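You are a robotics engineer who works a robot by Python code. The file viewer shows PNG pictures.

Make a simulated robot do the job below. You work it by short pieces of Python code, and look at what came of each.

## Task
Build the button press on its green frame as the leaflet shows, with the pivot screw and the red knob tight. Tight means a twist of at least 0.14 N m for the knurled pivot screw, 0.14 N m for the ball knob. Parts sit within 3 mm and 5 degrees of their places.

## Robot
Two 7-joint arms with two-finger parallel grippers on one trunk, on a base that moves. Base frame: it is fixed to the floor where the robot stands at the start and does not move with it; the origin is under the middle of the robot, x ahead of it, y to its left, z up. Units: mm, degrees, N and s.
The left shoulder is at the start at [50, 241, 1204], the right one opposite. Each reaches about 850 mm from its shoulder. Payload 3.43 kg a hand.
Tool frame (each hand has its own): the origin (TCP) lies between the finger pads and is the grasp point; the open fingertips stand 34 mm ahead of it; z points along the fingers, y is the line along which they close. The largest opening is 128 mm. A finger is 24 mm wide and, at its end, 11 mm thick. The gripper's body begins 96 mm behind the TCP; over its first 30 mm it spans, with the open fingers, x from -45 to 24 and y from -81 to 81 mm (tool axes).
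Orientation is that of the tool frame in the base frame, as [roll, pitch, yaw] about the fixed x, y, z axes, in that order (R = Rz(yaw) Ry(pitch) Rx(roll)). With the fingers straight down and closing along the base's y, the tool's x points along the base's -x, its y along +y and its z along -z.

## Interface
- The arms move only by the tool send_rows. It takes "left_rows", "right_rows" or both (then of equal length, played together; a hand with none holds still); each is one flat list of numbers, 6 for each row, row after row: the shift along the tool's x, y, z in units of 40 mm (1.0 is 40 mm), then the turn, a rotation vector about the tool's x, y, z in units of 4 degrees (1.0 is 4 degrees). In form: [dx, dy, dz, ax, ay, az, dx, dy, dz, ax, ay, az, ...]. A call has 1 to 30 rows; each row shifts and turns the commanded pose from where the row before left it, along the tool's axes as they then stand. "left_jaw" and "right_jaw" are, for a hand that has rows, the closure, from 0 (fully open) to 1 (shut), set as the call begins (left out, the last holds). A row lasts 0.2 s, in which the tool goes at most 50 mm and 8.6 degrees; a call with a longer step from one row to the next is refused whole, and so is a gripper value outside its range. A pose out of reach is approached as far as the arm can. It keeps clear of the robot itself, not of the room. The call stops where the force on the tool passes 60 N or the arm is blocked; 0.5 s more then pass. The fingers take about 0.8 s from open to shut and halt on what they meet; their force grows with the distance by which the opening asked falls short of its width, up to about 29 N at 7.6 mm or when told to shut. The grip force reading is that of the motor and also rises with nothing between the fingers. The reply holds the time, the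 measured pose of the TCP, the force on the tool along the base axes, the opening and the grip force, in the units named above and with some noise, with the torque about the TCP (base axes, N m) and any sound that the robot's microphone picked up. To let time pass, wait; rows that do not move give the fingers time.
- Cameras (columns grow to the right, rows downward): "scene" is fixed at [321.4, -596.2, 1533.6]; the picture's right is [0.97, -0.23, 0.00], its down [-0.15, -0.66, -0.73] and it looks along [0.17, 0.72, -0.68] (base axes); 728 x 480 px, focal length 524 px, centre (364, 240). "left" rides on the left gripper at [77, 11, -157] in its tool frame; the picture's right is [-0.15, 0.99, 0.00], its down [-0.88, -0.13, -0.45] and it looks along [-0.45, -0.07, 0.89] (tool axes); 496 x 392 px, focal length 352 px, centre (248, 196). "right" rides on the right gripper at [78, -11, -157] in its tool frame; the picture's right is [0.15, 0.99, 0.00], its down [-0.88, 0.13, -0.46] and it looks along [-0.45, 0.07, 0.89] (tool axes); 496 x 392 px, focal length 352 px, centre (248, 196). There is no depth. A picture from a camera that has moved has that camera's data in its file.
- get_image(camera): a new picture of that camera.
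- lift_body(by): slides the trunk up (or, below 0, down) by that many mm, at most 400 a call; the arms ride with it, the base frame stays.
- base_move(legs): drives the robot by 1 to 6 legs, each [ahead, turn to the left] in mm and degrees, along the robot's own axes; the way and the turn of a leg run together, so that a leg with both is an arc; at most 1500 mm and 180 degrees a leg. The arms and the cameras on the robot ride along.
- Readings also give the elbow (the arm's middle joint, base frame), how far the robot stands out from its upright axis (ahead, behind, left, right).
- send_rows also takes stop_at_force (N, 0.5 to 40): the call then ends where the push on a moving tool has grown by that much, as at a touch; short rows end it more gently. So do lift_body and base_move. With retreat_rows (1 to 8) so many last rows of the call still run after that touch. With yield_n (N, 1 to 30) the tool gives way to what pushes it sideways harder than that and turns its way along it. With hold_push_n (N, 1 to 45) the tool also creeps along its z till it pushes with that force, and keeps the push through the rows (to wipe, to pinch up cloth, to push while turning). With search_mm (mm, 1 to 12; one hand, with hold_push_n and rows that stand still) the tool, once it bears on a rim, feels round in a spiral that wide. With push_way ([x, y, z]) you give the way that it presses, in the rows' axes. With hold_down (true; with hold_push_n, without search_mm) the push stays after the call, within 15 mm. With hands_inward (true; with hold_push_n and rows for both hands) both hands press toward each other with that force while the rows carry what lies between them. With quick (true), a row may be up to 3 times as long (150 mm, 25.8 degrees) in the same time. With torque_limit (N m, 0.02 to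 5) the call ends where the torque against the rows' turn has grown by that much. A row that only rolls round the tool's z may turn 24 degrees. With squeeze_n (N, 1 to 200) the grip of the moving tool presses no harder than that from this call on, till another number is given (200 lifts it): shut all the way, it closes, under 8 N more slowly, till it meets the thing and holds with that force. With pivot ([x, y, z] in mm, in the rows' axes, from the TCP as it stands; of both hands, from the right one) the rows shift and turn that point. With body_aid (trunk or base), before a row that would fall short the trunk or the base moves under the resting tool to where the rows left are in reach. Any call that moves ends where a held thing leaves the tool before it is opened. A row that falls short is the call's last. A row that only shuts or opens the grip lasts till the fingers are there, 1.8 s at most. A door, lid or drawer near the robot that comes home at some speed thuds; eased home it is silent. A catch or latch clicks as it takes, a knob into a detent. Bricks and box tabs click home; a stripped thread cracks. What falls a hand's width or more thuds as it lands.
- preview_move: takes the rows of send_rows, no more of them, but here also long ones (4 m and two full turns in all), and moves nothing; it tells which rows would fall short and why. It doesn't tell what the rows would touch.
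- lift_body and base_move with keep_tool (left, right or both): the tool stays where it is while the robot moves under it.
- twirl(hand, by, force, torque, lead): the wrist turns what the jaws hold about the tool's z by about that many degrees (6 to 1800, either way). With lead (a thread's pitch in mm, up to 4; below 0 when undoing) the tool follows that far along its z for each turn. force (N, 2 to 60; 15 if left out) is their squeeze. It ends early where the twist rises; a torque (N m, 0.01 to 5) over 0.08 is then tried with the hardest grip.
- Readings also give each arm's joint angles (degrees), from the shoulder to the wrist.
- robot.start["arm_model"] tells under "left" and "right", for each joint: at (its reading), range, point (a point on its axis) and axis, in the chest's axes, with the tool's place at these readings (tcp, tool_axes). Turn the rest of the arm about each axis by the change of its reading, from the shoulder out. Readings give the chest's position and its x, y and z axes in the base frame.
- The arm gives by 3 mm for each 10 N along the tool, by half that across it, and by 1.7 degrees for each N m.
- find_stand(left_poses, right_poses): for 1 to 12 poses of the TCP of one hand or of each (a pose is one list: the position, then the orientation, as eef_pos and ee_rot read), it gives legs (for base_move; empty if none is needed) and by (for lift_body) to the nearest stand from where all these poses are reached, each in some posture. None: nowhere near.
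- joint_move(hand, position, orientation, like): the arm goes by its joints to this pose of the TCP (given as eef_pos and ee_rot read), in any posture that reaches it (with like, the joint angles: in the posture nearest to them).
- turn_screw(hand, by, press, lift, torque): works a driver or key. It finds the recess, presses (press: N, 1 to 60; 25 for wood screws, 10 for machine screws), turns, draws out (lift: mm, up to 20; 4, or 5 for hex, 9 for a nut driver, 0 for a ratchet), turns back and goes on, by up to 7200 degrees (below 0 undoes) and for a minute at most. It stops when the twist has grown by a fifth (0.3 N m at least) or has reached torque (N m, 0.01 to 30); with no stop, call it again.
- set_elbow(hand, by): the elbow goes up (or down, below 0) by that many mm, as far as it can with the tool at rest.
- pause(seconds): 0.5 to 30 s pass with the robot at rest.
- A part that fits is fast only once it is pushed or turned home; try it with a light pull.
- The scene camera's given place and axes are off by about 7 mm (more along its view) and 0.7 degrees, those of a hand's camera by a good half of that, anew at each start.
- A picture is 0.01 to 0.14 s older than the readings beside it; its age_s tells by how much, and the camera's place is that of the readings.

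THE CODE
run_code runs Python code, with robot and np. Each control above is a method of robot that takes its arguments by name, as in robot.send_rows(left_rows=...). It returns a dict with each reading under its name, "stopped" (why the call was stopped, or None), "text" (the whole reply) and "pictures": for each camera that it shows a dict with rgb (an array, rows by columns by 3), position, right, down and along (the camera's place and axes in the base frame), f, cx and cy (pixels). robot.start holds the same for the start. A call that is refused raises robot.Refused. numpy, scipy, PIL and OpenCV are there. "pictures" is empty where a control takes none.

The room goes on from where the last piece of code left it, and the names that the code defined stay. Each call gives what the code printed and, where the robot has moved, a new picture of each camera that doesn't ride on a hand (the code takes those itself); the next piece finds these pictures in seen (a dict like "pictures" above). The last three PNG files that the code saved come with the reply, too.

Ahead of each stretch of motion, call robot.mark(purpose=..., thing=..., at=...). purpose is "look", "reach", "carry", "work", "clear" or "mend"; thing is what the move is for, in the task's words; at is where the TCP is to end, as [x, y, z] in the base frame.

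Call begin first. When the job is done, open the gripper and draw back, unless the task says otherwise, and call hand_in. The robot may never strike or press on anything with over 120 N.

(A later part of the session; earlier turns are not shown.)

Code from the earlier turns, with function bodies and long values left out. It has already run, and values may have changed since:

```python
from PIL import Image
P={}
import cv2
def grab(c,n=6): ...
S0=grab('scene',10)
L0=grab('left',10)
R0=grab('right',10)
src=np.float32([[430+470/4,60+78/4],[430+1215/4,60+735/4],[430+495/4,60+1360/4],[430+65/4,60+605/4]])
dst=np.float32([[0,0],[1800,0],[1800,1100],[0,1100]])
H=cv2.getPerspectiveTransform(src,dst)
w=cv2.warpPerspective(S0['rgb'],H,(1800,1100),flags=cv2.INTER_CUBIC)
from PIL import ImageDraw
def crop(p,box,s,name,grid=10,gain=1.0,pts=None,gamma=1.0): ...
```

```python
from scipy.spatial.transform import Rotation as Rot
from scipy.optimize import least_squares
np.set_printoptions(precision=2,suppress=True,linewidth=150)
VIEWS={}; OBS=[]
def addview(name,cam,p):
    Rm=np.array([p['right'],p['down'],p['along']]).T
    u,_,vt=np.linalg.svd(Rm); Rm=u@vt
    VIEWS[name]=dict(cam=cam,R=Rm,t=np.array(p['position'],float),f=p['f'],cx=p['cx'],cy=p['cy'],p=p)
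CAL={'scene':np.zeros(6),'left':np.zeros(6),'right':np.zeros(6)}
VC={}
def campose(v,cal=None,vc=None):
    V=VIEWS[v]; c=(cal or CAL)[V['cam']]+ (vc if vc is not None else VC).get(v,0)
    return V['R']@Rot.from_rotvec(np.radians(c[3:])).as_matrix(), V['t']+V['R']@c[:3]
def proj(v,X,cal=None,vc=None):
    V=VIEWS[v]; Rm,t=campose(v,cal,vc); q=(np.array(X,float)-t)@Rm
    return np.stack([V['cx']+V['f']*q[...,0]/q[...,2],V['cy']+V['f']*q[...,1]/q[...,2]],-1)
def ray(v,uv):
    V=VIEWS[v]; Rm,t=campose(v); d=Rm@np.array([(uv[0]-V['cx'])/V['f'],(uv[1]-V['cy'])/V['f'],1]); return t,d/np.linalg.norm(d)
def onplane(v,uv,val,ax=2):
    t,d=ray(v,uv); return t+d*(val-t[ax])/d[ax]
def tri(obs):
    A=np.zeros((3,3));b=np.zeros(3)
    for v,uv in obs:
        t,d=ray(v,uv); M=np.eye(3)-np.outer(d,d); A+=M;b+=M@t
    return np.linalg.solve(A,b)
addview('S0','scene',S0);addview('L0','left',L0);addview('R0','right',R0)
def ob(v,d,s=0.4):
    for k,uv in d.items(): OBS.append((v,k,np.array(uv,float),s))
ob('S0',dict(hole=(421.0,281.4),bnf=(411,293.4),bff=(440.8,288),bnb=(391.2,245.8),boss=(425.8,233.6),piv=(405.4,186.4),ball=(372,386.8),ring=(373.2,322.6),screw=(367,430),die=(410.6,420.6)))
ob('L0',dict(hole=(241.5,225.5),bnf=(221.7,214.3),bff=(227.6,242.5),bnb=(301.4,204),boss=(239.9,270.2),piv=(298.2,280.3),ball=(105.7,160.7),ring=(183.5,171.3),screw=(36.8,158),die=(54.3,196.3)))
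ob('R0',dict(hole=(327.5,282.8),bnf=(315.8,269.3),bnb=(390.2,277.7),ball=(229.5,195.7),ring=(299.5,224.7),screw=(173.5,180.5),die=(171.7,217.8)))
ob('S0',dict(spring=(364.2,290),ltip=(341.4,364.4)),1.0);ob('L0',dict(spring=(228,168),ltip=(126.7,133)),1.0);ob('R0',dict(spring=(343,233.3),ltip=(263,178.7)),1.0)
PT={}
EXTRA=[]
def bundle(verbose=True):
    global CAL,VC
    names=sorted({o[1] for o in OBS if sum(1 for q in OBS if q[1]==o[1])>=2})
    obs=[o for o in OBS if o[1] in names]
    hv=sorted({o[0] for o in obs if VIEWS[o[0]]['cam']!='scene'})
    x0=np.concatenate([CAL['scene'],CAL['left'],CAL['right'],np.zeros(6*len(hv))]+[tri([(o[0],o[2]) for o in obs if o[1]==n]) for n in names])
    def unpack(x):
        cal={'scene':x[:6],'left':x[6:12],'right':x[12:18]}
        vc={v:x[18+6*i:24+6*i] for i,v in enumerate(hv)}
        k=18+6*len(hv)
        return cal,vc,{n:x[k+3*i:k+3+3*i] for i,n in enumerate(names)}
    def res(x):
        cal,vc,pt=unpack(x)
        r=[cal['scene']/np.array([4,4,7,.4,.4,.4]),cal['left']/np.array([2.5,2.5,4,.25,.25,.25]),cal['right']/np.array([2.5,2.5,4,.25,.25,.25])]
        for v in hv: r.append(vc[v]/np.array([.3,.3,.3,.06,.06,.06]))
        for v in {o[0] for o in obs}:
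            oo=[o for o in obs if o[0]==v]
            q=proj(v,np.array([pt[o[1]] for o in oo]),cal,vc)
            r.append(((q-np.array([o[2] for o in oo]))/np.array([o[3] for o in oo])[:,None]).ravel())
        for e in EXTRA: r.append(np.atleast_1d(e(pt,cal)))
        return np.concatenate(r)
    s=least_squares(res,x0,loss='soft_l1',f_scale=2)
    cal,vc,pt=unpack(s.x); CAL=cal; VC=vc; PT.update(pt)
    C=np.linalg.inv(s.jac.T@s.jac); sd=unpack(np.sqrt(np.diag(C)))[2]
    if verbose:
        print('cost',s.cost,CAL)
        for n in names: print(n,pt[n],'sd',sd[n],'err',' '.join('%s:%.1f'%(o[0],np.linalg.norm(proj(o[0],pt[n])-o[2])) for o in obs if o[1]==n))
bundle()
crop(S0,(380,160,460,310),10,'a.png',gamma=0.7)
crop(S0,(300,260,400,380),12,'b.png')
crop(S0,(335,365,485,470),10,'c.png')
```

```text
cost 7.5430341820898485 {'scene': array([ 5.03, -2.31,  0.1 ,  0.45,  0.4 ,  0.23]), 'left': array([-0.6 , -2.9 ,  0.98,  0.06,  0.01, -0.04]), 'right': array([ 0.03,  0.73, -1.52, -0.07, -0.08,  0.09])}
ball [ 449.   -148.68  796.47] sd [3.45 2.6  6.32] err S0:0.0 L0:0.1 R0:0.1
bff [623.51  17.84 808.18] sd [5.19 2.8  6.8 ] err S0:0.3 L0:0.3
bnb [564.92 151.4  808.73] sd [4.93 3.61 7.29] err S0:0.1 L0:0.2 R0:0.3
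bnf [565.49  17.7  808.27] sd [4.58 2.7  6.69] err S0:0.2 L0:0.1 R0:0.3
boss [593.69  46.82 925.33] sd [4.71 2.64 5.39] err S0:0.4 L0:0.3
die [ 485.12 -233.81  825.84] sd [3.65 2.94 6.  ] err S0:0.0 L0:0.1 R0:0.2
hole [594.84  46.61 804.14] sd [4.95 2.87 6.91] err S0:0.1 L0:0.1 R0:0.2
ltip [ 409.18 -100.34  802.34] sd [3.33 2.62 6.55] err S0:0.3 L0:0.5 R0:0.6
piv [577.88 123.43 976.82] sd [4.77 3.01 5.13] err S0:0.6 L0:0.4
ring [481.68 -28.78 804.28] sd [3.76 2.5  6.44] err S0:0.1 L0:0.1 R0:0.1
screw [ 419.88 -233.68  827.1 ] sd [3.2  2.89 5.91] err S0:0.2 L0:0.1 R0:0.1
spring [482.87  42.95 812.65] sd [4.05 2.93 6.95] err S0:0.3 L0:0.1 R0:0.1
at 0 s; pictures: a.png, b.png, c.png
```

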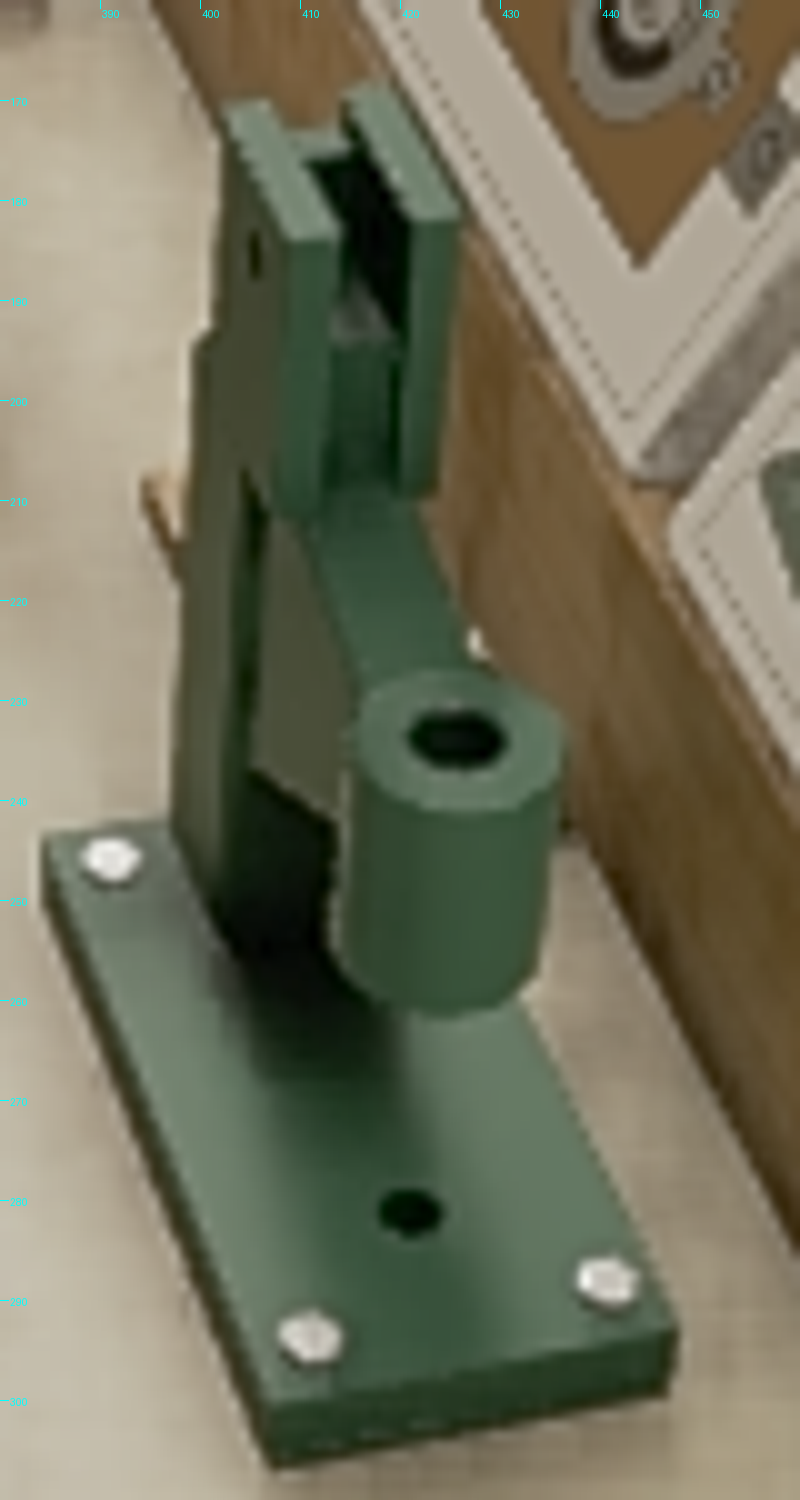

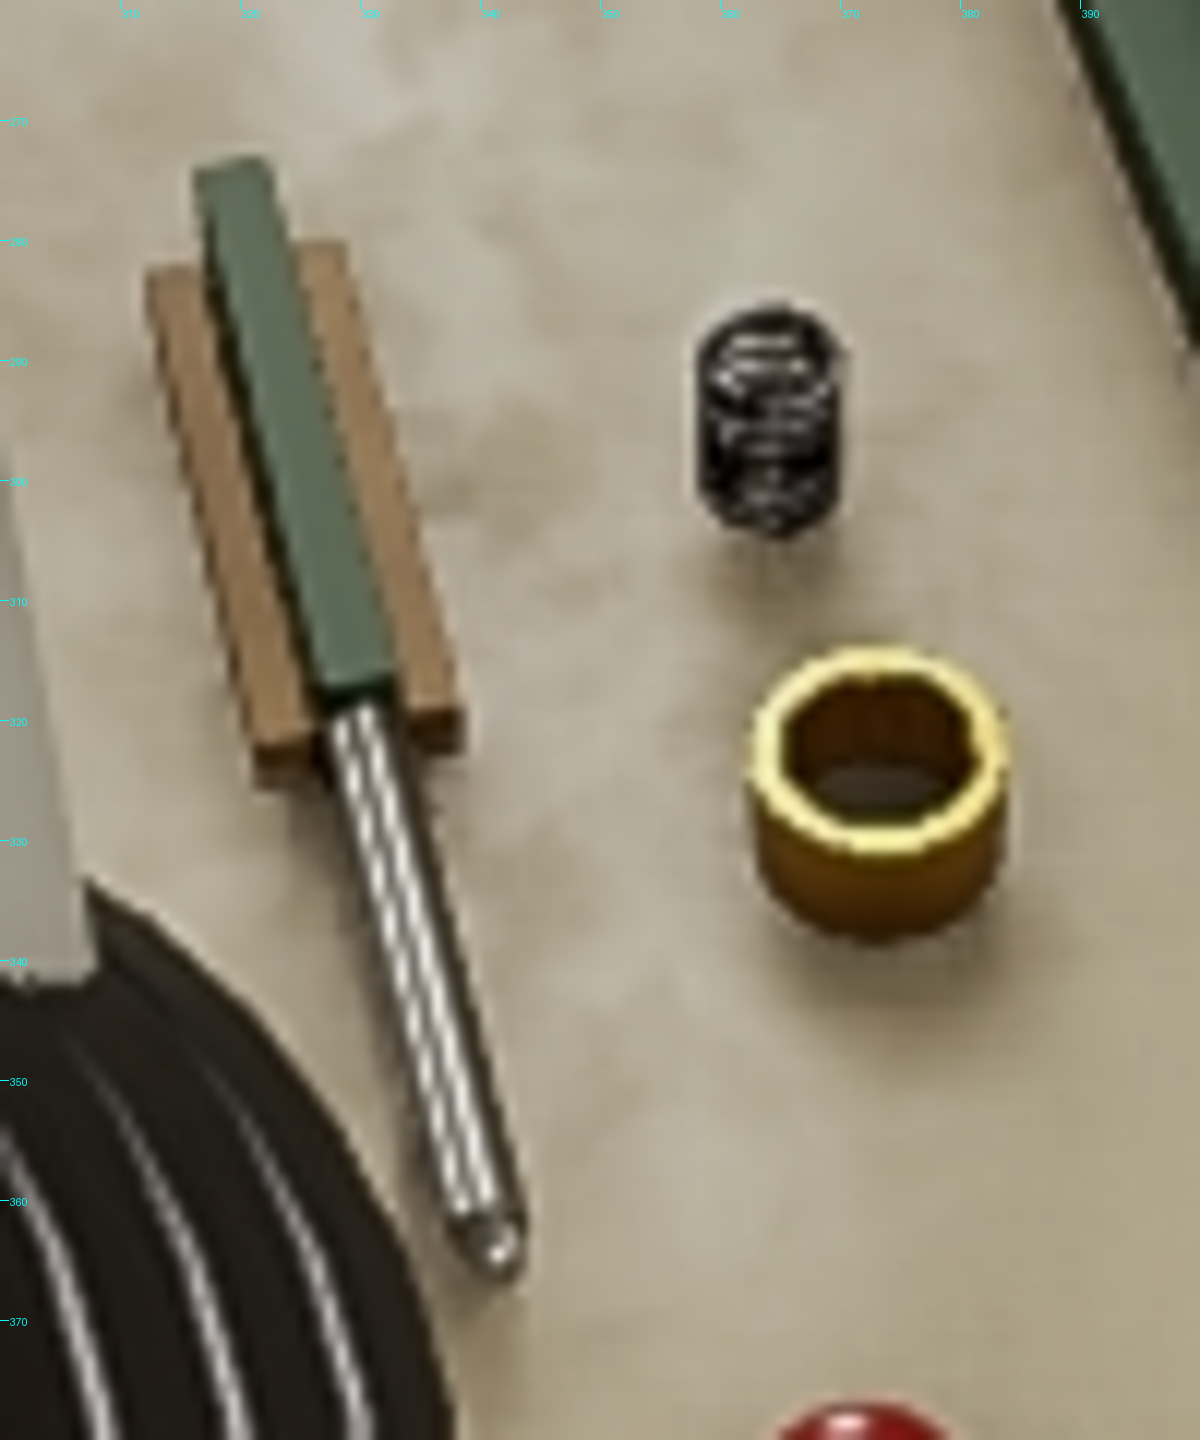

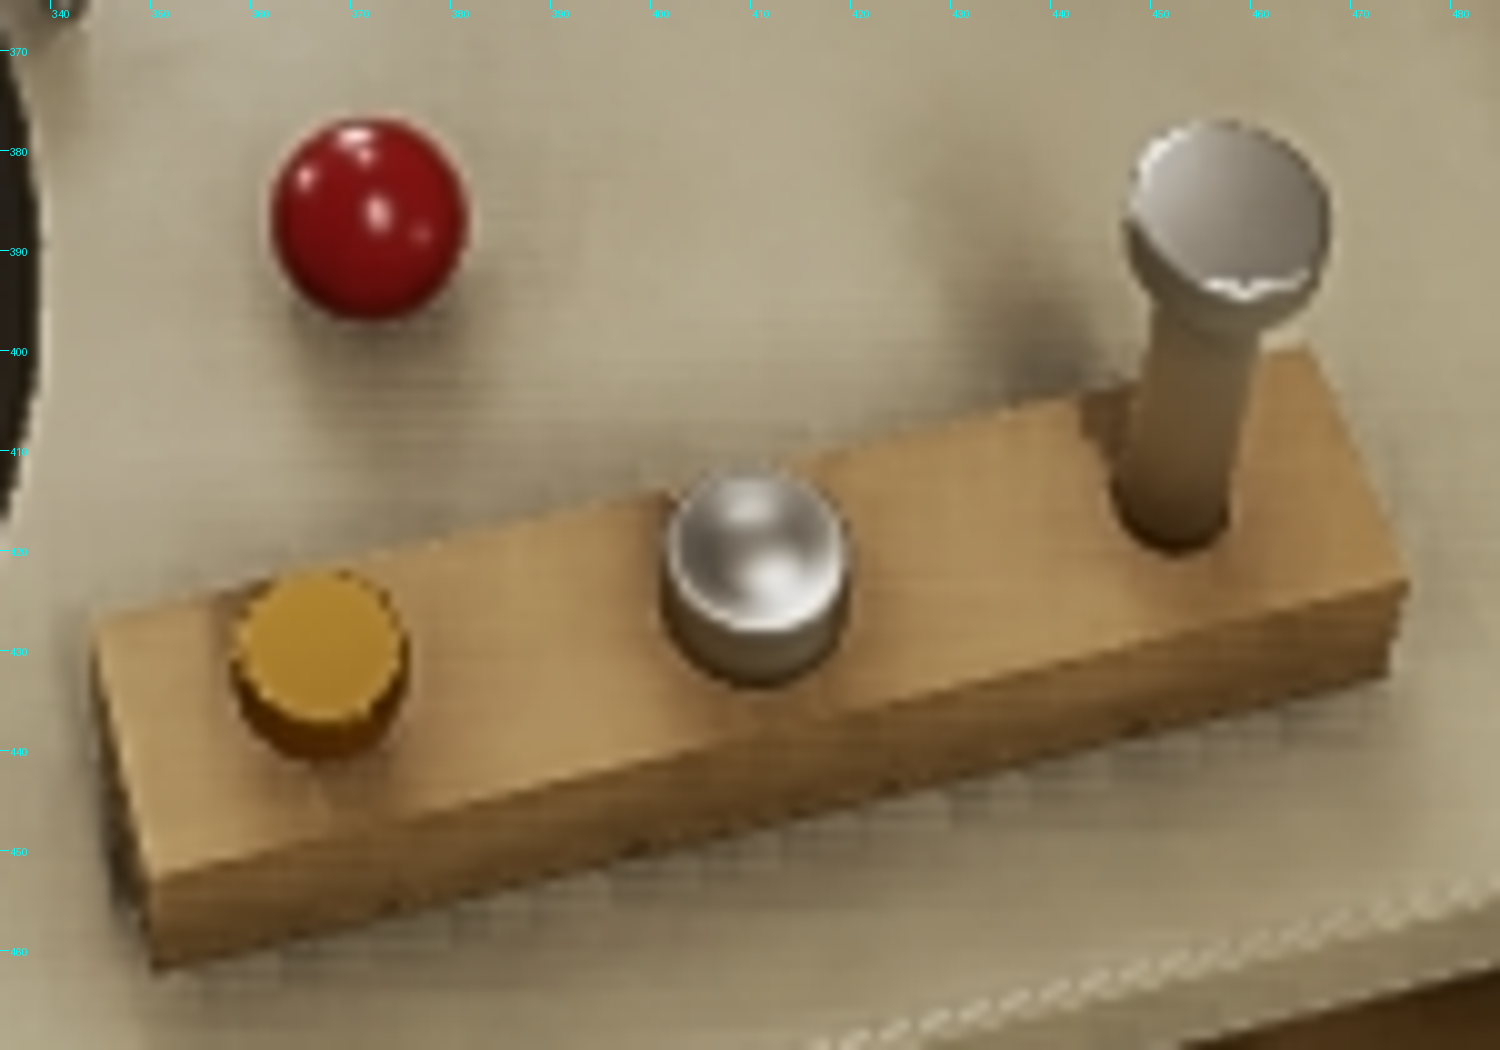

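```python
ob('S0',dict(rk1=(344.5,427.3),rk2=(350.2,452.8),rk3=(475.7,422.5),rk4=(465.5,399.5),rk2b=(350.3,462.2),
  nf=(407,300.5),nfb=(407.2,307.2),ff=(447.8,292.5),nb=(384,243.5),
  c1=(408.8,184),c2=(413.6,183.5),c3=(421.2,182.2),c1b=(402.5,170.5),
  lb1=(316,274.3),lb2=(322,273),lf1=(326.7,317.5),lf2=(332.8,316.3)),0.5)
ob('L0',dict(rk2=(22,137.5),rk1=(46.7,133.2),rk1b=(56.5,128.3),nf=(214.8,208),nfb=(215.7,203.3),nb=(309.5,196),ff=(223.2,246.8),
  c1=(285.8,290.5),c1b=(318.6,286.6),c2=(286.5,297),c3=(287,303.7),lb1=(261.8,110.8),lb2=(262.8,119.5),lf1=(188.3,121),lf2=(189.3,129.7)),0.5)
ob('R0',dict(rk2=(162.3,155.8),rk1=(190.8,159.2),rk2b=(166.7,149.2),rk1b=(193,152.5),rk4=(182.5,263),rk3=(158.8,260),nf=(308.7,263),nfb=(309.2,256),lf1=(325.6,186.2),lf2=(324.8,193)),0.5)
def lev(names,s=0.3,ax=2):
    return lambda pt,cal:(np.array([pt[n][ax] for n in names])-np.mean([pt[n][ax] for n in names]))/s
EXTRA+= [lev(['rk1','rk2','rk3','rk4']),lev(['nf','ff','nb','hole']),lev(['nfb','rk1b','rk2b']),lev(['bnf','bff','bnb']),lev(['c1','c2','c3','c1b']),
  lambda pt,cal:(pt['hole']-pt['boss'])[:2]/0.2]
bundle()
```

```text
cost 27.043742543497974 {'scene': array([ 5.82, -2.35,  0.33,  0.37,  0.41,  0.51]), 'left': array([-0.71, -2.85,  0.62,  0.13,  0.04, -0.04]), 'right': array([ 0.16,  0.57, -1.36,  0.03, -0.1 ,  0.04])}
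ball [ 448.72 -148.97  794.92] sd [3.18 2.41 5.79] err S0:0.1 L0:0.0 R0:0.1
bff [624.42  17.68 805.43] sd [4.58 2.66 5.88] err S0:0.2 L0:0.2
bnb [565.95 152.28 805.43] sd [4.16 3.3  5.89] err S0:0.3 L0:0.3 R0:0.7
bnf [566.15  17.89 805.45] sd [4.08 2.56 5.88] err S0:0.2 L0:0.2 R0:0.3
boss [595.4   46.83 922.49] sd [4.23 2.61 4.76] err S0:0.3 L0:0.4
c1 [579.07 106.76 991.07] sd [4.05 2.75 4.15] err S0:0.1 L0:0.1
c1b [579.19 146.62 991.11] sd [4.09 3.   4.16] err S0:0.6 L0:0.3
c2 [588.7  106.61 991.11] sd [4.15 2.77 4.16] err S0:0.7 L0:0.5
c3 [600.98 106.16 991.04] sd [4.24 2.78 4.15] err S0:0.3 L0:0.3
die [ 484.85 -234.27  824.35] sd [3.38 2.74 5.54] err S0:0.1 L0:0.2 R0:0.3
ff [635.08   7.54 801.23] sd [4.67 2.67 5.89] err S0:0.1 L0:0.2
hole [595.43  46.84 801.28] sd [4.24 2.62 5.88] err S0:0.2 L0:0.1 R0:0.3
lb1 [403.24 106.68 807.88] sd [3.04 2.88 5.99] err S0:0.0 L0:0.0
lb2 [415.48 106.45 809.02] sd [3.11 2.89 5.98] err S0:0.3 L0:0.2
lf1 [403.55  -3.09 807.61] sd [2.98 2.4  5.74] err S0:0.4 L0:0.9 R0:1.4
lf2 [414.96  -3.55 809.41] sd [3.01 2.37 5.69] err S0:0.4 L0:0.2 R0:0.4
ltip [ 408.86 -100.52  800.88] sd [3.1  2.45 6.04] err S0:0.4 L0:0.4 R0:0.6
nb [555.46 166.54 801.25] sd [4.1  3.42 5.9 ] err S0:0.1 L0:0.1
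nf [555.76   6.43 801.23] sd [3.99 2.58 5.89] err S0:0.3 L0:0.8 R0:1.6
nfb [556.67   7.45 781.3 ] sd [4.04 2.6  5.99] err S0:0.2 L0:0.1 R0:0.3
piv [579.64 123.8  974.2 ] sd [4.11 2.86 4.38] err S0:0.6 L0:0.4
ring [481.74 -28.8  802.2 ] sd [3.41 2.36 5.77] err S0:0.0 L0:0.0 R0:0.1
rk1 [ 389.29 -213.74  810.21] sd [2.85 2.62 5.62] err S0:0.6 L0:0.4 R0:0.7
rk1b [ 389.53 -213.73  781.31] sd [2.93 2.72 5.99] err L0:0.3 R0:0.3
rk2 [ 389.78 -253.96  810.19] sd [2.86 2.82 5.63] err S0:0.1 L0:0.4 R0:0.5
rk2b [ 389.39 -254.01  781.31] sd [2.91 2.86 5.98] err S0:0.1 R0:0.1
rk3 [ 580.62 -253.74  810.27] sd [4.19 3.   5.63] err S0:0.3 R0:0.4
rk4 [ 580.7  -213.88  810.24] sd [4.18 2.81 5.63] err S0:0.2 R0:0.3
screw [ 419.45 -234.04  825.95] sd [2.98 2.69 5.48] err S0:0.2 L0:0.2 R0:0.1
spring [483.11  43.2  810.31] sd [3.68 2.8  6.2 ] err S0:0.1 L0:0.1 R0:0.1
at 0 s; pictures: none, as the robot has not moved
```

```python
def Rof(e): return Rot.from_euler('xyz',e,degrees=True).as_matrix()
def state(n=6):
    rs=[robot.get_image(camera='scene') for i in range(n)]
    out={}
    for h in('left','right'):
        out[h]=(np.mean([r[h+'_eef_pos'] for r in rs],0),Rot.from_euler('xyz',[r[h+'_ee_rot'] for r in rs],degrees=True).mean().as_matrix())
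    return out,rs
r=robot.get_image(camera='left'); print(r.keys())
try:
    st,rs=state()
    print([x['right_eef_pos'] for x in rs],[x['right_ee_rot'] for x in rs])
except Exception as e: print(e)
for h,v,p,nm in(('left','L0',L0,'a.png'),('right','R0',R0,'b.png')):
    t=np.array(robot.start[h+'_eef_pos']);Rm=Rof(robot.start[h+'_ee_rot'])
    pts=[proj(v,t+Rm@np.array([x,y,z])) for x in(-12,12) for y in(-64,64,-75,75) for z in(34,0)]
    print(h,(VIEWS[v]['t']-t)@Rm)
    crop(p,(60,110,440,300),4,nm,pts=pts,gamma=0.6)
for z in (781,): 
    for uv in [(541,440),(672,396),(386,135),(270,160),(330,478)]: print(uv,onplane('S0',uv,z))
print('ram',onplane('S0',(457.8,385.6),-234,1),onplane('S0',(452.3,415),810.2))
print('slotfloor',onplane('S0',(416.5,194),595,0),'backstop',onplane('S0',(411.5,175.5),595,0))
print('boss bottom',onplane('S0',(424.5,261.5),47-18,1))
```

```text
dict_keys(['stopped', 'text', 'taken', 'pictures'])
'left_eef_pos'
left [  77.6    11.72 -158.62]
right [  77.25  -11.16 -156.99]
(541, 440) [ 675.26 -289.26  781.  ]
(672, 396) [ 915.15 -272.    781.  ]
(386, 135) [682.87 607.93 781.  ]
(270, 160) [361.44 561.95 781.  ]
(330, 478) [ 356.23 -269.2   781.  ]
ram [ 549.73 -234.    891.51] [ 551.4  -233.53  810.2 ]
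slotfloor [595.   107.23 965.65] backstop [595.   140.09 983.17]
boss bottom [591.05  29.   872.57]
at 0 s; pictures: a.png, b.png
```

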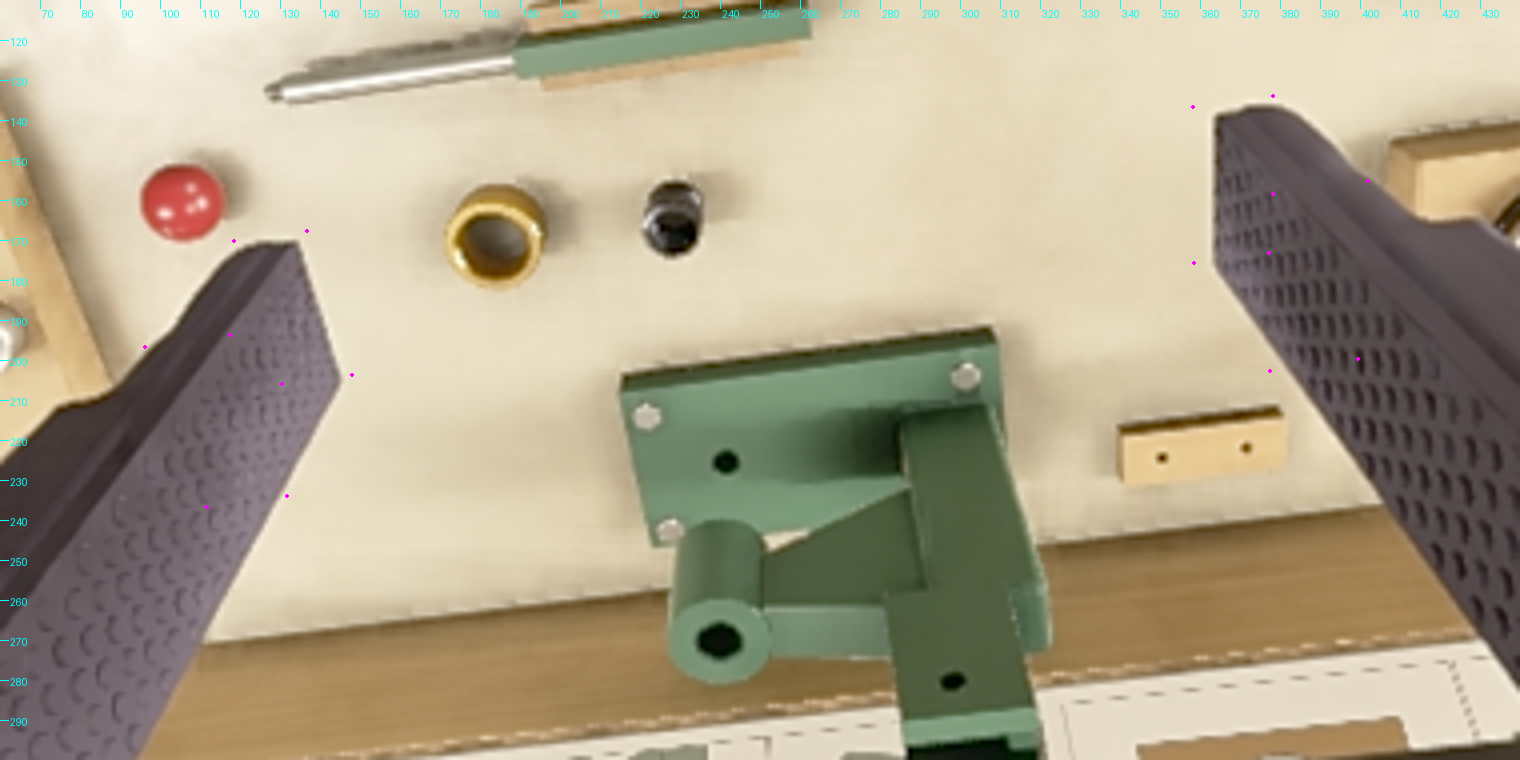

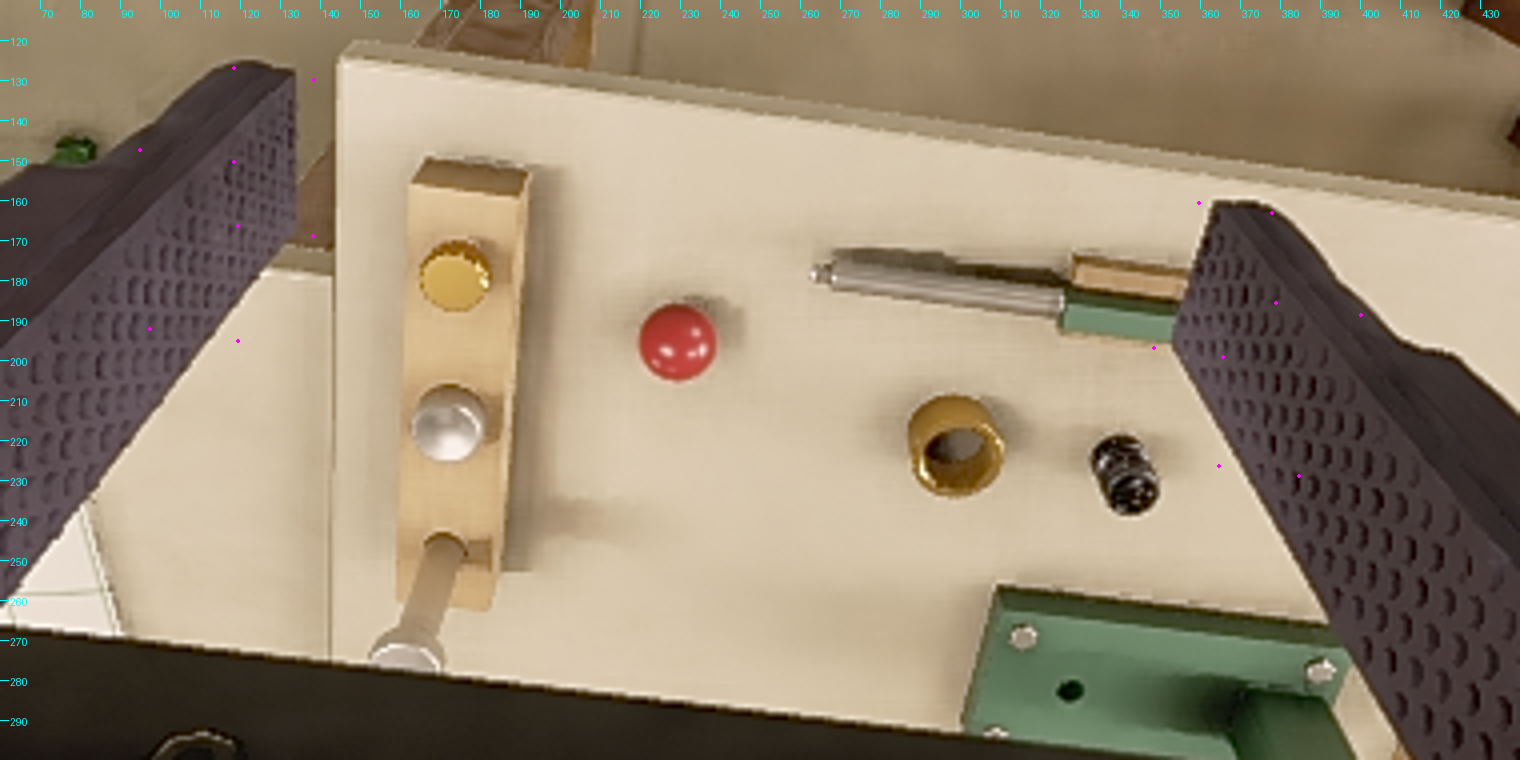

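```python
for h in('left','right'):
  for i in range(4):
    r=robot.get_image(camera=h);p=r['pictures'][h];print(h,p['position'],p['along']*100,r['taken'])
print(r['text'])
def orient(tilt,yaw,flip=0):
    # fingers lean forward by tilt from straight down, then yaw about the vertical
    R0_=np.diag([-1.,1,-1])
    return Rot.from_euler('z',yaw,degrees=True).as_matrix()@Rot.from_euler('y',-tilt,degrees=True).as_matrix()@R0_@Rot.from_euler('z',flip,degrees=True).as_matrix()
print(orient(40,0))
from scipy.interpolate import CubicSpline, PchipInterpolator
from scipy.spatial.transform import RotationSpline, Slerp
def rows_from(poses):
    out=[]
    for (p0,R0_),(p1,R1) in zip(poses[:-1],poses[1:]):
        out+=list(R0_.T@(p1-p0)/40)+list(np.degrees(Rot.from_matrix(R0_.T@R1).as_rotvec())/4)
    return [float(x) for x in out]
def path(way,vmax=40,wmax=7.0,nmin=2,smooth=25):
    # way: list of (p,R); rounded corners, eased in and out
    P_=np.array([w[0] for w in way],float); Rs=Rot.from_matrix([w[1] for w in way])
    seg=np.array([max(np.linalg.norm(P_[i+1]-P_[i])/vmax,np.degrees((Rs[i].inv()*Rs[i+1]).magnitude())/wmax,1e-3) for i in range(len(way)-1)])
    s=np.concatenate([[0],np.cumsum(seg)]); T=s[-1]
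    n=max(nmin,int(np.ceil(T+ (1.5 if T>1.5 else 0.5))))
    v=np.minimum(1,np.minimum((np.arange(n)+.7)/2,(n-np.arange(n)-.4)/2.2))
    while v.sum()<T:
        n+=1; v=np.minimum(1,np.minimum((np.arange(n)+.7)/2,(n-np.arange(n)-.4)/2.2))
    u=np.concatenate([[0],np.cumsum(v)])/v.sum()*T; u[-1]=T
    sl=Slerp(s,Rs); out=[]
    for x in u:
        w=min(smooth/vmax,x,T-x)
        xs=np.clip(np.linspace(x-w,x+w,9),0,T)
        out.append((np.array([np.interp(xs,s,P_[:,k]).mean() for k in range(3)]),sl(xs).mean().as_matrix()))
    return out
CUR={h:(np.array(robot.start[h+'_eef_pos'],float),Rof(robot.start[h+'_ee_rot'])) for h in('left','right')}
Rg=orient(40,0)
def tcp_for(pt,Rm,off): return np.array(pt,float)-Rm@np.array(off,float)
g=tcp_for([485,-234,817],Rg,[5.5,0,27])
print(g, g+Rg@[12,0,34])
pre=g-Rg[:,2]*70+[0,0,10]
ps=path([CUR['right'],(pre,Rg)])
print(len(ps),pre)
print(robot.preview_move(right_rows=rows_from(ps+[(g,Rg),(g+[0,0,50],Rg),(tcp_for([595,47,830],orient(40,25),[5.5,0,27]),orient(40,25))]))['text'])
```

```text
left [ 283.   105.  1321.4] [ 44.96  -6.73 -89.06] 
left [ 283.   105.  1321.4] [ 44.96  -6.73 -89.06] 
left [ 283.   105.  1321.4] [ 44.96  -6.73 -89.06] 
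left [ 283.   105.  1321.4] [ 44.96  -6.73 -89.06] 
right [ 191.2 -156.1 1295.5] [ 45.04   6.63 -89.03] 
right [ 191.2 -156.1 1295.5] [ 45.04   6.63 -89.03] 
right [ 191.2 -156.1 1295.5] [ 45.04   6.63 -89.03] 
right [ 191.2 -156.1 1295.5] [ 45.04   6.63 -89.03] 
taken
[[-0.77  0.    0.64]
 [ 0.    1.    0.  ]
 [-0.64  0.   -0.77]]
[ 471.86 -234.    841.22] [ 484.52 -234.    807.46]
11 [ 426.86 -234.    904.84]
right hand would fall short: row 6, 7 (row 6: joint 4 at its end (1 is at the shoulder); short by 32.0 mm and 5.0 degrees; another posture of the arm reaches the last pose; with body_aid the robot looks for a place from which the rows are in reach)
at 0 s; pictures: scene
```

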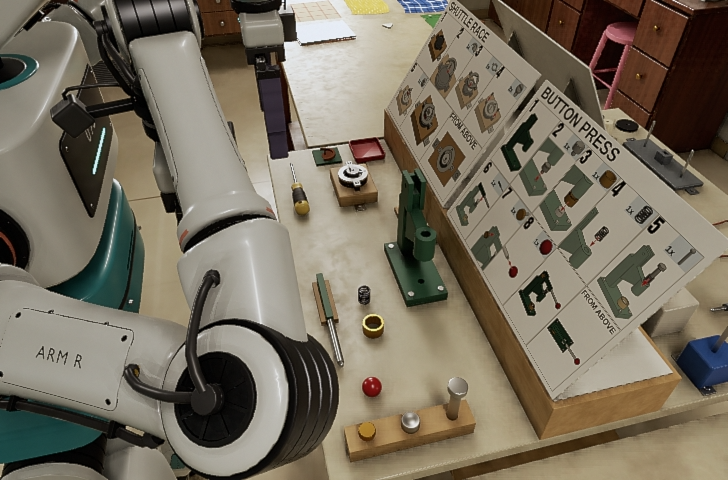

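```python
SH={'left':np.array([50,241,1204.]),'right':np.array([50,-241,1204.])}
def wd(h,ps): return np.round([np.linalg.norm(p-Rm[:,2]*236-SH[h]) for p,Rm in ps])
Rg=orient(48,20)
def tcp_corner(axis_xy,zlow,Rm,ahead=1.0):
    f=np.array([Rm[0,2],Rm[1,2],0]);f/=np.linalg.norm(f)
    c=np.array([axis_xy[0],axis_xy[1],zlow])-f*ahead
    return c-Rm@np.array([12,0,34.])
g=tcp_corner((485,-234.2),812.5,Rg)
pre=g+np.array([-19,-7,45])
ps=path([CUR['right'],(np.array([385,-200,1020.]),orient(20,9)),(pre,Rg)],smooth=50)
print(g,pre,wd('right',ps))
gp=tcp_corner((595.4,46.8),822,Rg)
print(robot.preview_move(right_rows=rows_from(ps+[(g,Rg),(g+[0,0,25],Rg),(gp-[50,20,-10],Rg),(gp,Rg),(gp-[0,0,20],Rg),(tcp_corner((482,-29),786,Rg),Rg)]))['text'])
```

```text
[ 467.86 -240.44  844.17] [ 448.86 -247.44  889.17] [293. 289. 278. 268. 261. 256. 249. 245. 249. 264. 281. 290.]
right hand would fall short: row 14, 17 (row 14: joint 5 at its end (1 is at the shoulder); short by 168.0 mm and 0.0 degrees; another posture of the arm reaches the last pose; with body_aid the robot looks for a place from which the rows are in reach)
at 0 s; pictures: scene
```

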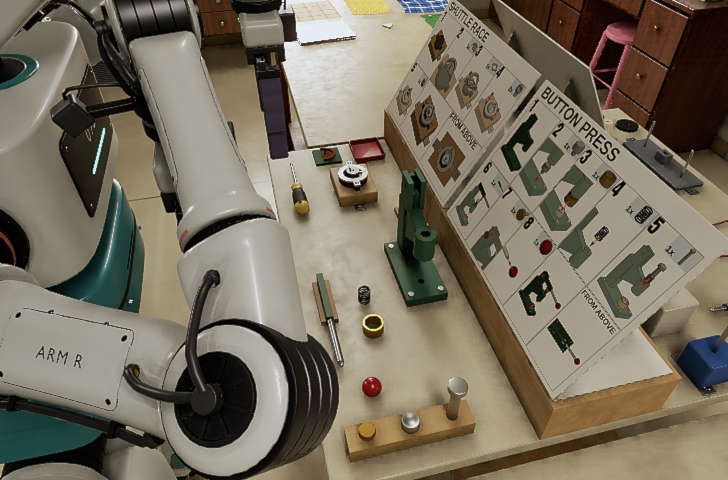

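```python
AM=robot.start['arm_model']
CH=np.array(robot.start['chest position'],float)
def fk(h,q,ch=None):
    m=AM[h];T=np.eye(4);pts=[]
    for i in range(7):
        a=np.array(m['axis'][i]);a=a/np.linalg.norm(a);p=np.array(m['point'][i])
        pts.append(T[:3,:3]@p+T[:3,3])
        Rm=Rot.from_rotvec(a*np.radians(q[i]-m['at'][i])).as_matrix()
        Ti=np.eye(4);Ti[:3,:3]=Rm;Ti[:3,3]=p-Rm@p;T=T@Ti
    c=CH if ch is None else ch
    return T[:3,:3]@np.array(m['tcp'])+T[:3,3]+c, T[:3,:3]@np.array(m['tool_axes']).T, np.array(pts)+c
def ik(h,p,Rm,q0,ch=None,w=0.02):
    rg=np.array(AM[h]['range'])
    def f(q):
        a,b,_=fk(h,q,ch); return np.concatenate([a-p,np.degrees(Rot.from_matrix(b.T@Rm).as_rotvec())*4,w*(q-q0)])
    s=least_squares(f,np.clip(q0,rg[:,0]+.1,rg[:,1]-.1),bounds=(rg[:,0],rg[:,1]),max_nfev=40)
    return s.x,np.linalg.norm(s.fun[:6])
def sim(h,ps,q0,every=3,ch=None):
    q=np.array(q0,float)
    for i,(p,Rm) in enumerate(ps):
        q,e=ik(h,p,Rm,q,ch)
        if i%every==0 or i==len(ps)-1 or e>2: print(i,np.round(p),np.round(q),'elb',np.round(fk(h,q,ch)[2][3]),round(e,1))
    return q
def chain(*legs):
    out=[legs[0][0]]
    for l in legs: out+=l[1:]
    return out
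for yaw in (20,):
    Rg=orient(48,yaw);g=tcp_corner((485,-234.2),812.5,Rg);pre=g+np.array([-19,-7,45]);gp=tcp_corner((595.4,46.8),822,Rg)
    a=path([CUR['right'],(np.array([385,-200,1020.]),orient(20,9)),(pre,Rg),(g,Rg)],smooth=50)
    b=path([(g,Rg),(g+[0,0,25],Rg),(gp-[50,20,-10],Rg),(gp,Rg)])
    sim('right',chain(a,b),AM['right']['at'],2)
    print(len(a),len(b))
    print(robot.preview_move(right_rows=rows_from(chain(a,b)))['text'])
```

```text
0 [ 268. -145. 1138.] [ 96.  37. -56. 130. -60. 114. -78.] elb [ 306. -413. 1244.] 0.0
2 [ 299. -159. 1107.] [ 91.  42. -58. 133. -72. 113. -88.] elb [ 292. -436. 1218.] 0.0
4 [ 351. -184. 1054.] [  82.   51.  -62.  137.  -92.  105. -104.] elb [ 256. -473. 1184.] 0.0
6 [ 394. -207.  999.] [  71.   62.  -67.  139. -113.   89. -117.] elb [ 204. -508. 1160.] 0.0
8 [ 424. -229.  940.] [  57.   73.  -74.  139. -138.   64. -122.] elb [ 144. -533. 1151.] 0.0
10 [ 453. -243.  879.] [  45.   74.  -78.  129. -163.   42. -117.] elb [ 126. -535. 1134.] 0.0
12 [ 468. -240.  844.] [  23.   66.  -57.  122. -164.   40. -127.] elb [ 113. -520. 1081.] 0.0
14 [ 473. -220.  868.] [  26.   64.  -57.  125. -161.   47. -128.] elb [ 126. -514. 1076.] 0.0
16 [ 489. -147.  867.] [  20.   43.  -45.  122. -164.   61. -141.] elb [ 142. -443.  986.] 1.3
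17 [ 498. -110.  866.] [  49.   46.  -79.  119. -164.   60. -117.] elb [ 227. -450. 1056.] 5.7
18 [507. -73. 866.] [  79.   35. -112.  115. -164.   58.  -89.] elb [ 306. -406. 1145.] 4.0
20 [524.  -0. 864.] [  77.   22. -110.  105. -162.   61.  -88.] elb [ 335. -340. 1130.] 0.0
22 [569.  37. 856.] [  76.   13. -108.   90. -157.   55.  -92.] elb [ 345. -296. 1125.] 0.0
23 [578.  41. 854.] [  76.   12. -108.   87. -156.   54.  -93.] elb [ 346. -290. 1125.] 0.0
13 12
right hand would fall short: row 17, 18, 19 (row 17: joint 5 at its end (1 is at the shoulder); short by 31.0 mm and 0.0 degrees; another posture of the arm reaches the last pose; with body_aid the robot looks for a place from which the rows are in reach)
at 0 s; pictures: scene
```

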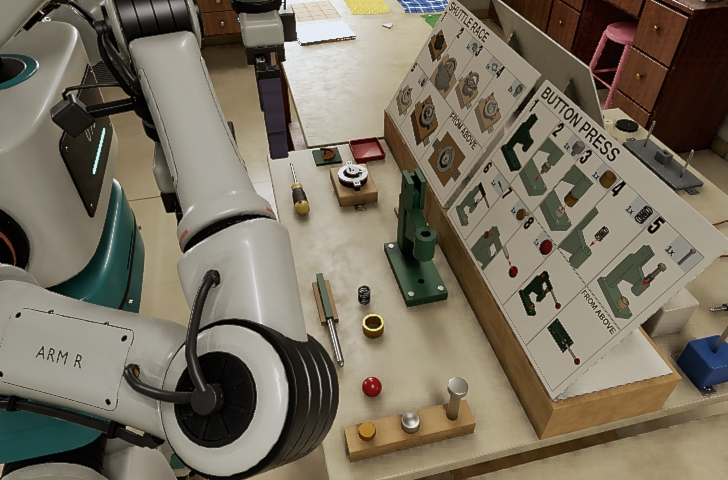

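```python
for y1,y2 in ((35,40),(40,50),(45,55),(50,60)):
    Rg=orient(48,y1);Rp=orient(48,y2);g=tcp_corner((485,-234.2),812.5,Rg);pre=g-Rg[:,2]*25+np.array([0,0,30]);gp=tcp_corner((595.4,46.8),822,Rp)
    a=path([CUR['right'],(np.array([385,-205,1020.]),orient(20,y1/2)),(pre,Rg),(g,Rg)],smooth=50)
    b=path([(g,Rg),(g+[0,0,25],Rg),(gp-Rp[:,2]*40,Rp),(gp,Rp)])
    gr=tcp_corner((482,-29),786,Rp)
    c=path([(gp,Rp),(gp-Rp[:,2]*50,Rp),(gr+[0,0,50],Rp),(gr,Rp)])
    print(y1,y2);sim('right',chain(a,b,c),AM['right']['at'],6)
    print(robot.preview_move(right_rows=rows_from(chain(a,b,c)[::2]))['text'][:200])
```

```text
35 40
0 [ 268. -145. 1138.] [ 96.  37. -56. 130. -60. 114. -78.] elb [ 306. -413. 1244.] 0.0
6 [ 389. -209. 1009.] [  70.   64.  -63.  138. -107.   88. -128.] elb [ 195. -513. 1162.] 0.0
12 [ 467. -247.  854.] [  42.   74.  -76.  117. -140.   22. -150.] elb [ 122. -535. 1132.] 0.0
18 [ 512. -121.  875.] [  49.   52.  -74.  114. -145.   41. -145.] elb [ 207. -475. 1073.] 0.0
24 [581.  35. 854.] [  55.   21.  -77.   86. -147.   44. -147.] elb [ 294. -335. 1037.] 0.0
30 [468. -41. 828.] [  41.   40.  -77.  113. -162.   46. -137.] elb [ 216. -428. 1020.] 0.0
31 [468. -41. 818.] [  40.   40.  -77.  112. -163.   45. -137.] elb [ 214. -426. 1016.] 0.0
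every row is in reach
40 50
0 [ 268. -145. 1138.] [ 96.  37. -56. 130. -60. 114. -78.] elb [ 306. -413. 1244.] 0.0
6 [ 390. -210. 1007.] [  69.   65.  -62.  138. -106.   86. -133.] elb [ 189. -516. 1162.] 0.0
12 [ 468. -248.  854.] [  44.   75.  -77.  114. -123.   19. -170.] elb [ 123. -536. 1136.] 0.0
18 [ 515. -125.  875.] [  50.   54.  -74.  110. -130.   35. -162.] elb [ 206. -480. 1082.] 0.0
24 [584.  33. 854.] [  57.   23.  -78.   83. -129.   37. -167.] elb [ 298. -344. 1048.] 0.0
30 [470. -43. 828.] [  43.   43.  -76.  110. -146.   38. -155.] elb [ 217. -439. 1033.] 0.0
31 [470. -43. 818.] [  42.   42.  -76.  108. -147.   36. -156.] elb [ 216. -437. 1029.] 0.0
every row is in reach
45 55
0 [ 268. -145. 1138.] [ 96.  37. -56. 130. -60. 114. -78.] elb [ 306. -413. 1244.] 0.0
6 [ 392. -211. 1005.] [  68.   66.  -62.  137. -105.   84. -137.] elb [ 183. -519. 1161.] 0.0
12 [ 469. -250.  854.] [  94.   70. -135.  111. -116.    4. -169.] elb [ 169. -529. 1200.] 0.0
18 [ 517. -126.  875.] [  83.   53. -114.  107. -127.   17. -152.] elb [ 249. -477. 1171.] 0.0
24 [585.  32. 854.] [  82.   21. -115.   80. -113.   15. -156.] elb [ 342. -334. 1155.] 0.0
30 [472. -44. 828.] [  67.   44. -104.  108. -147.   24. -141.] elb [ 266. -442. 1107.] 0.0
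31 [472. -44. 818.] [  65.   43. -103.  106. -149.   23. -141.] elb [ 265. -440. 1100.] 0.0
every row is in reach
50 60
0 [ 268. -145. 1138.] [ 96.  37. -56. 130. -60. 114. -78.] elb [ 306. -413. 1244.] 0.0
6 [ 392. -211. 1005.] [  67.   67.  -61.  137. -104.   83. -141.] elb [ 180. -521. 1161.] 0.0
10 [ 450. -253.  908.] [ 116.   74. -147.  121. -108.   16. -172.] elb [ 144. -537. 1233.] 8.8
11 [ 463. -256.  879.] [ 108.   70. -147.  115. -112.    4. -172.] elb [ 166. -529. 1226.] 13.2
12 [ 471. -251.  854.] [ 104.   65. -147.  108. -164.   -5. -120.] elb [ 189. -519. 1222.] 1.5
15 [ 480. -230.  869.] [ 106.   62. -147.  109. -164.   -3. -117.] elb [ 204. -510. 1231.] 2.2
18 [ 520. -128.  875.] [ 100.   44. -138.  104. -159.    2. -112.] elb [ 279. -449. 1231.] 0.0
24 [586.  31. 854.] [  94.   12. -136.   76. -151.   -3. -104.] elb [ 355. -295. 1211.] 0.0
30 [473. -45. 828.] [  84.   38. -126.  105. -164.   12. -114.] elb [ 300. -421. 1168.] 0.0
31 [473. -45. 818.] [  82.   38. -124.  103. -164.   12. -116.] elb [ 299. -421. 1156.] 0.0
right hand would fall short: row 5, 6, 7, 8 (row 5: joint 7 at its end (1 is at the shoulder); short by 29.0 mm and 7.0 degrees; another posture of the arm reaches the last pose; with body_aid the rob
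at 0 s; pictures: scene
```

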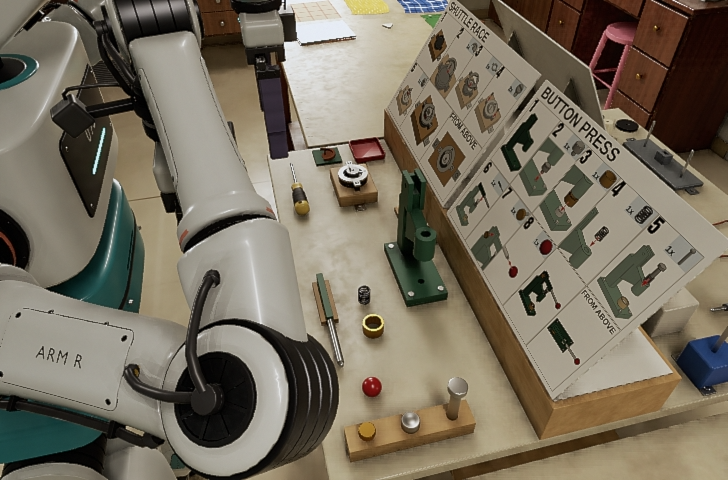

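```python
def ikall(h,p,Rm,ch=None,n=24):
    rg=np.array(AM[h]['range']);mid=rg.mean(1);half=(rg[:,1]-rg[:,0])/2
    best={}
    rng=np.random.default_rng(0)
    for k in range(n):
        q0=mid+half*rng.uniform(-.7,.7,7)
        def f(q):
            a,b,_=fk(h,q,ch); return np.concatenate([a-p,np.degrees(Rot.from_matrix(b.T@Rm).as_rotvec())*4,((q-mid)/half)**3*1.5])
        s=least_squares(f,q0,bounds=(rg[:,0],rg[:,1]),max_nfev=60)
        if np.linalg.norm(s.fun[:6])<1:
            key=s.x[5]>0
            if key not in best or s.cost<best[key][0]: best[key]=(s.cost,s.x)
    return {k:v[1] for k,v in best.items()}
keys=[('die',tcp_corner((485,-234),812.5,orient(48,15)),orient(48,15)),
('diep',tcp_corner((595,47),803,orient(48,25)),orient(48,25)),
('ram',tcp_corner((551,-234),878,orient(48,15)),orient(48,15)),
('ramp',tcp_corner((595,47),1060,orient(48,30)),orient(48,30)),
('screw',np.array([419,-234,847.]),orient(0,0)),
('screwp',np.array([540,124,974.]),orient(90,0)),
('ball',np.array([449,-149,820.]),orient(0,0)),
('ballp',np.array([595,-105,974.]),orient(90,90))]
for n_,p,Rm in keys:
    print(n_,wd('right',[(p,Rm)]))
    for k,q in ikall('right',p,Rm,n=8).items(): print('   ',np.round(q),np.round(fk('right',q)[2][3]))
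```

```text
die [323.]
    [ 15.  62. -49. 124.  13. -48.  54.] [ 105. -508. 1054.]
    [   4.   55.  -34.  124. -164.   50. -138.] [  79. -489. 1019.]
diep [473.]
    [ 47.  14. -72.  86.  13. -56.  50.] [ 276. -299. 1000.]
    [  70.   15. -104.   86. -159.   49. -101.] [ 335. -303. 1098.]
ram [345.]
    [ 43.  62. -63. 119.  30. -51.  51.] [ 166. -508. 1095.]
    [  52.   64.  -73.  119. -151.   48. -124.] [ 174. -512. 1115.]
ramp [425.]
    [ 90.  21. -82.  99.  54. -67.  53.] [ 346. -336. 1207.]
    [ 104.   21.  -98.   99. -119.   55. -119.] [ 338. -336. 1273.]
screw [388.]
    [ 73.  52. -91. 108.  75. -79.  58.] [ 247. -473. 1143.]
    [  78.   52.  -97.  108. -103.   76. -121.] [ 252. -473. 1158.]
screwp [501.]
    [ 30. -12. -70.  77. 117.  72. -99.] [ 204. -159.  949.]
    [ 33. -11. -73.  77. -59. -75.  83.] [ 218. -163.  956.]
ball [435.]
    [ 72.  35. -94.  96.  74. -78.  64.] [ 302. -403. 1123.]
    [  77.   34. -100.   96. -103.   74. -115.] [ 309. -401. 1143.]
ballp [600.]
    [ 62.  23. -71.  29. -18.  85.  72.] [ 312. -346. 1075.]
    [  75.   21. -124.   29. -148.  -87. -121.] [ 331. -340. 1118.]
at 0 s; pictures: none, as the robot has not moved
```

```python
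Rg=orient(48,15)
g=tcp_corner((485,-234.2),812.5,Rg)
pre=g-Rg[:,2]*25+np.array([0,0,50])
q1,e=ik('right',pre,Rg,np.array([50,66,-70,130,30,-55,55.]))
print(pre,q1,e,wd('right',[(pre,Rg)]))
q0=np.array(AM['right']['at'])
for s in np.linspace(0,1,11):
    p,Rm,pts=fk('right',q0+(q1-q0)*s)
    print(np.round(p),'cam',np.round(p+Rm@[78,-11,-157]),'wrist',np.round(pts[5]),'elb',np.round(pts[3]),np.round(Rm[:,2],2))
```

```text
[ 449.44 -243.73  910.9 ] [ 42.29  74.6  -71.29 134.7   18.3  -50.56  65.65] 0.006104739933024366 [271.]
[ 268. -146. 1140.] cam [ 190. -157. 1297.] wrist [ 268. -146. 1376.] elb [ 305. -414. 1245.] [-0.  0. -1.]
[ 224. -101. 1129.] cam [ 193. -130. 1299.] wrist [ 289. -159. 1348.] elb [ 296. -430. 1220.] [-0.27  0.24 -0.93]
[ 194.  -58. 1145.] cam [ 214. -109. 1312.] wrist [ 306. -172. 1318.] elb [ 283. -446. 1197.] [-0.48  0.48 -0.73]
[ 189.  -21. 1178.] cam [ 257.  -99. 1320.] wrist [ 319. -186. 1286.] elb [ 268. -461. 1177.] [-0.55  0.7  -0.46]
[ 217.    5. 1213.] cam [ 315. -104. 1309.] wrist [ 327. -200. 1253.] elb [ 250. -475. 1160.] [-0.47  0.87 -0.17]
[ 275.   15. 1232.] cam [ 373. -125. 1271.] wrist [ 331. -214. 1219.] elb [ 230. -488. 1146.] [-0.24  0.97  0.05]
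[ 349.    4. 1221.] cam [ 414. -159. 1207.] wrist [ 329. -229. 1186.] elb [ 209. -500. 1136.] [0.08 0.99 0.15]
[ 421.  -30. 1175.] cam [ 423. -200. 1130.] wrist [ 323. -244. 1154.] elb [ 187. -511. 1130.] [0.41 0.91 0.09]
[ 471.  -86. 1098.] cam [ 400. -240. 1055.] wrist [ 313. -259. 1123.] elb [ 164. -520. 1128.] [ 0.67  0.73 -0.11]
[ 483. -159. 1003.] cam [ 350. -274.  996.] wrist [ 298. -274. 1095.] elb [ 142. -529. 1129.] [ 0.78  0.49 -0.39]
[ 449. -244.  911.] cam [ 289. -298.  958.] wrist [ 280. -289. 1069.] elb [ 122. -536. 1135.] [ 0.72  0.19 -0.67]
at 0 s; pictures: none, as the robot has not moved
```

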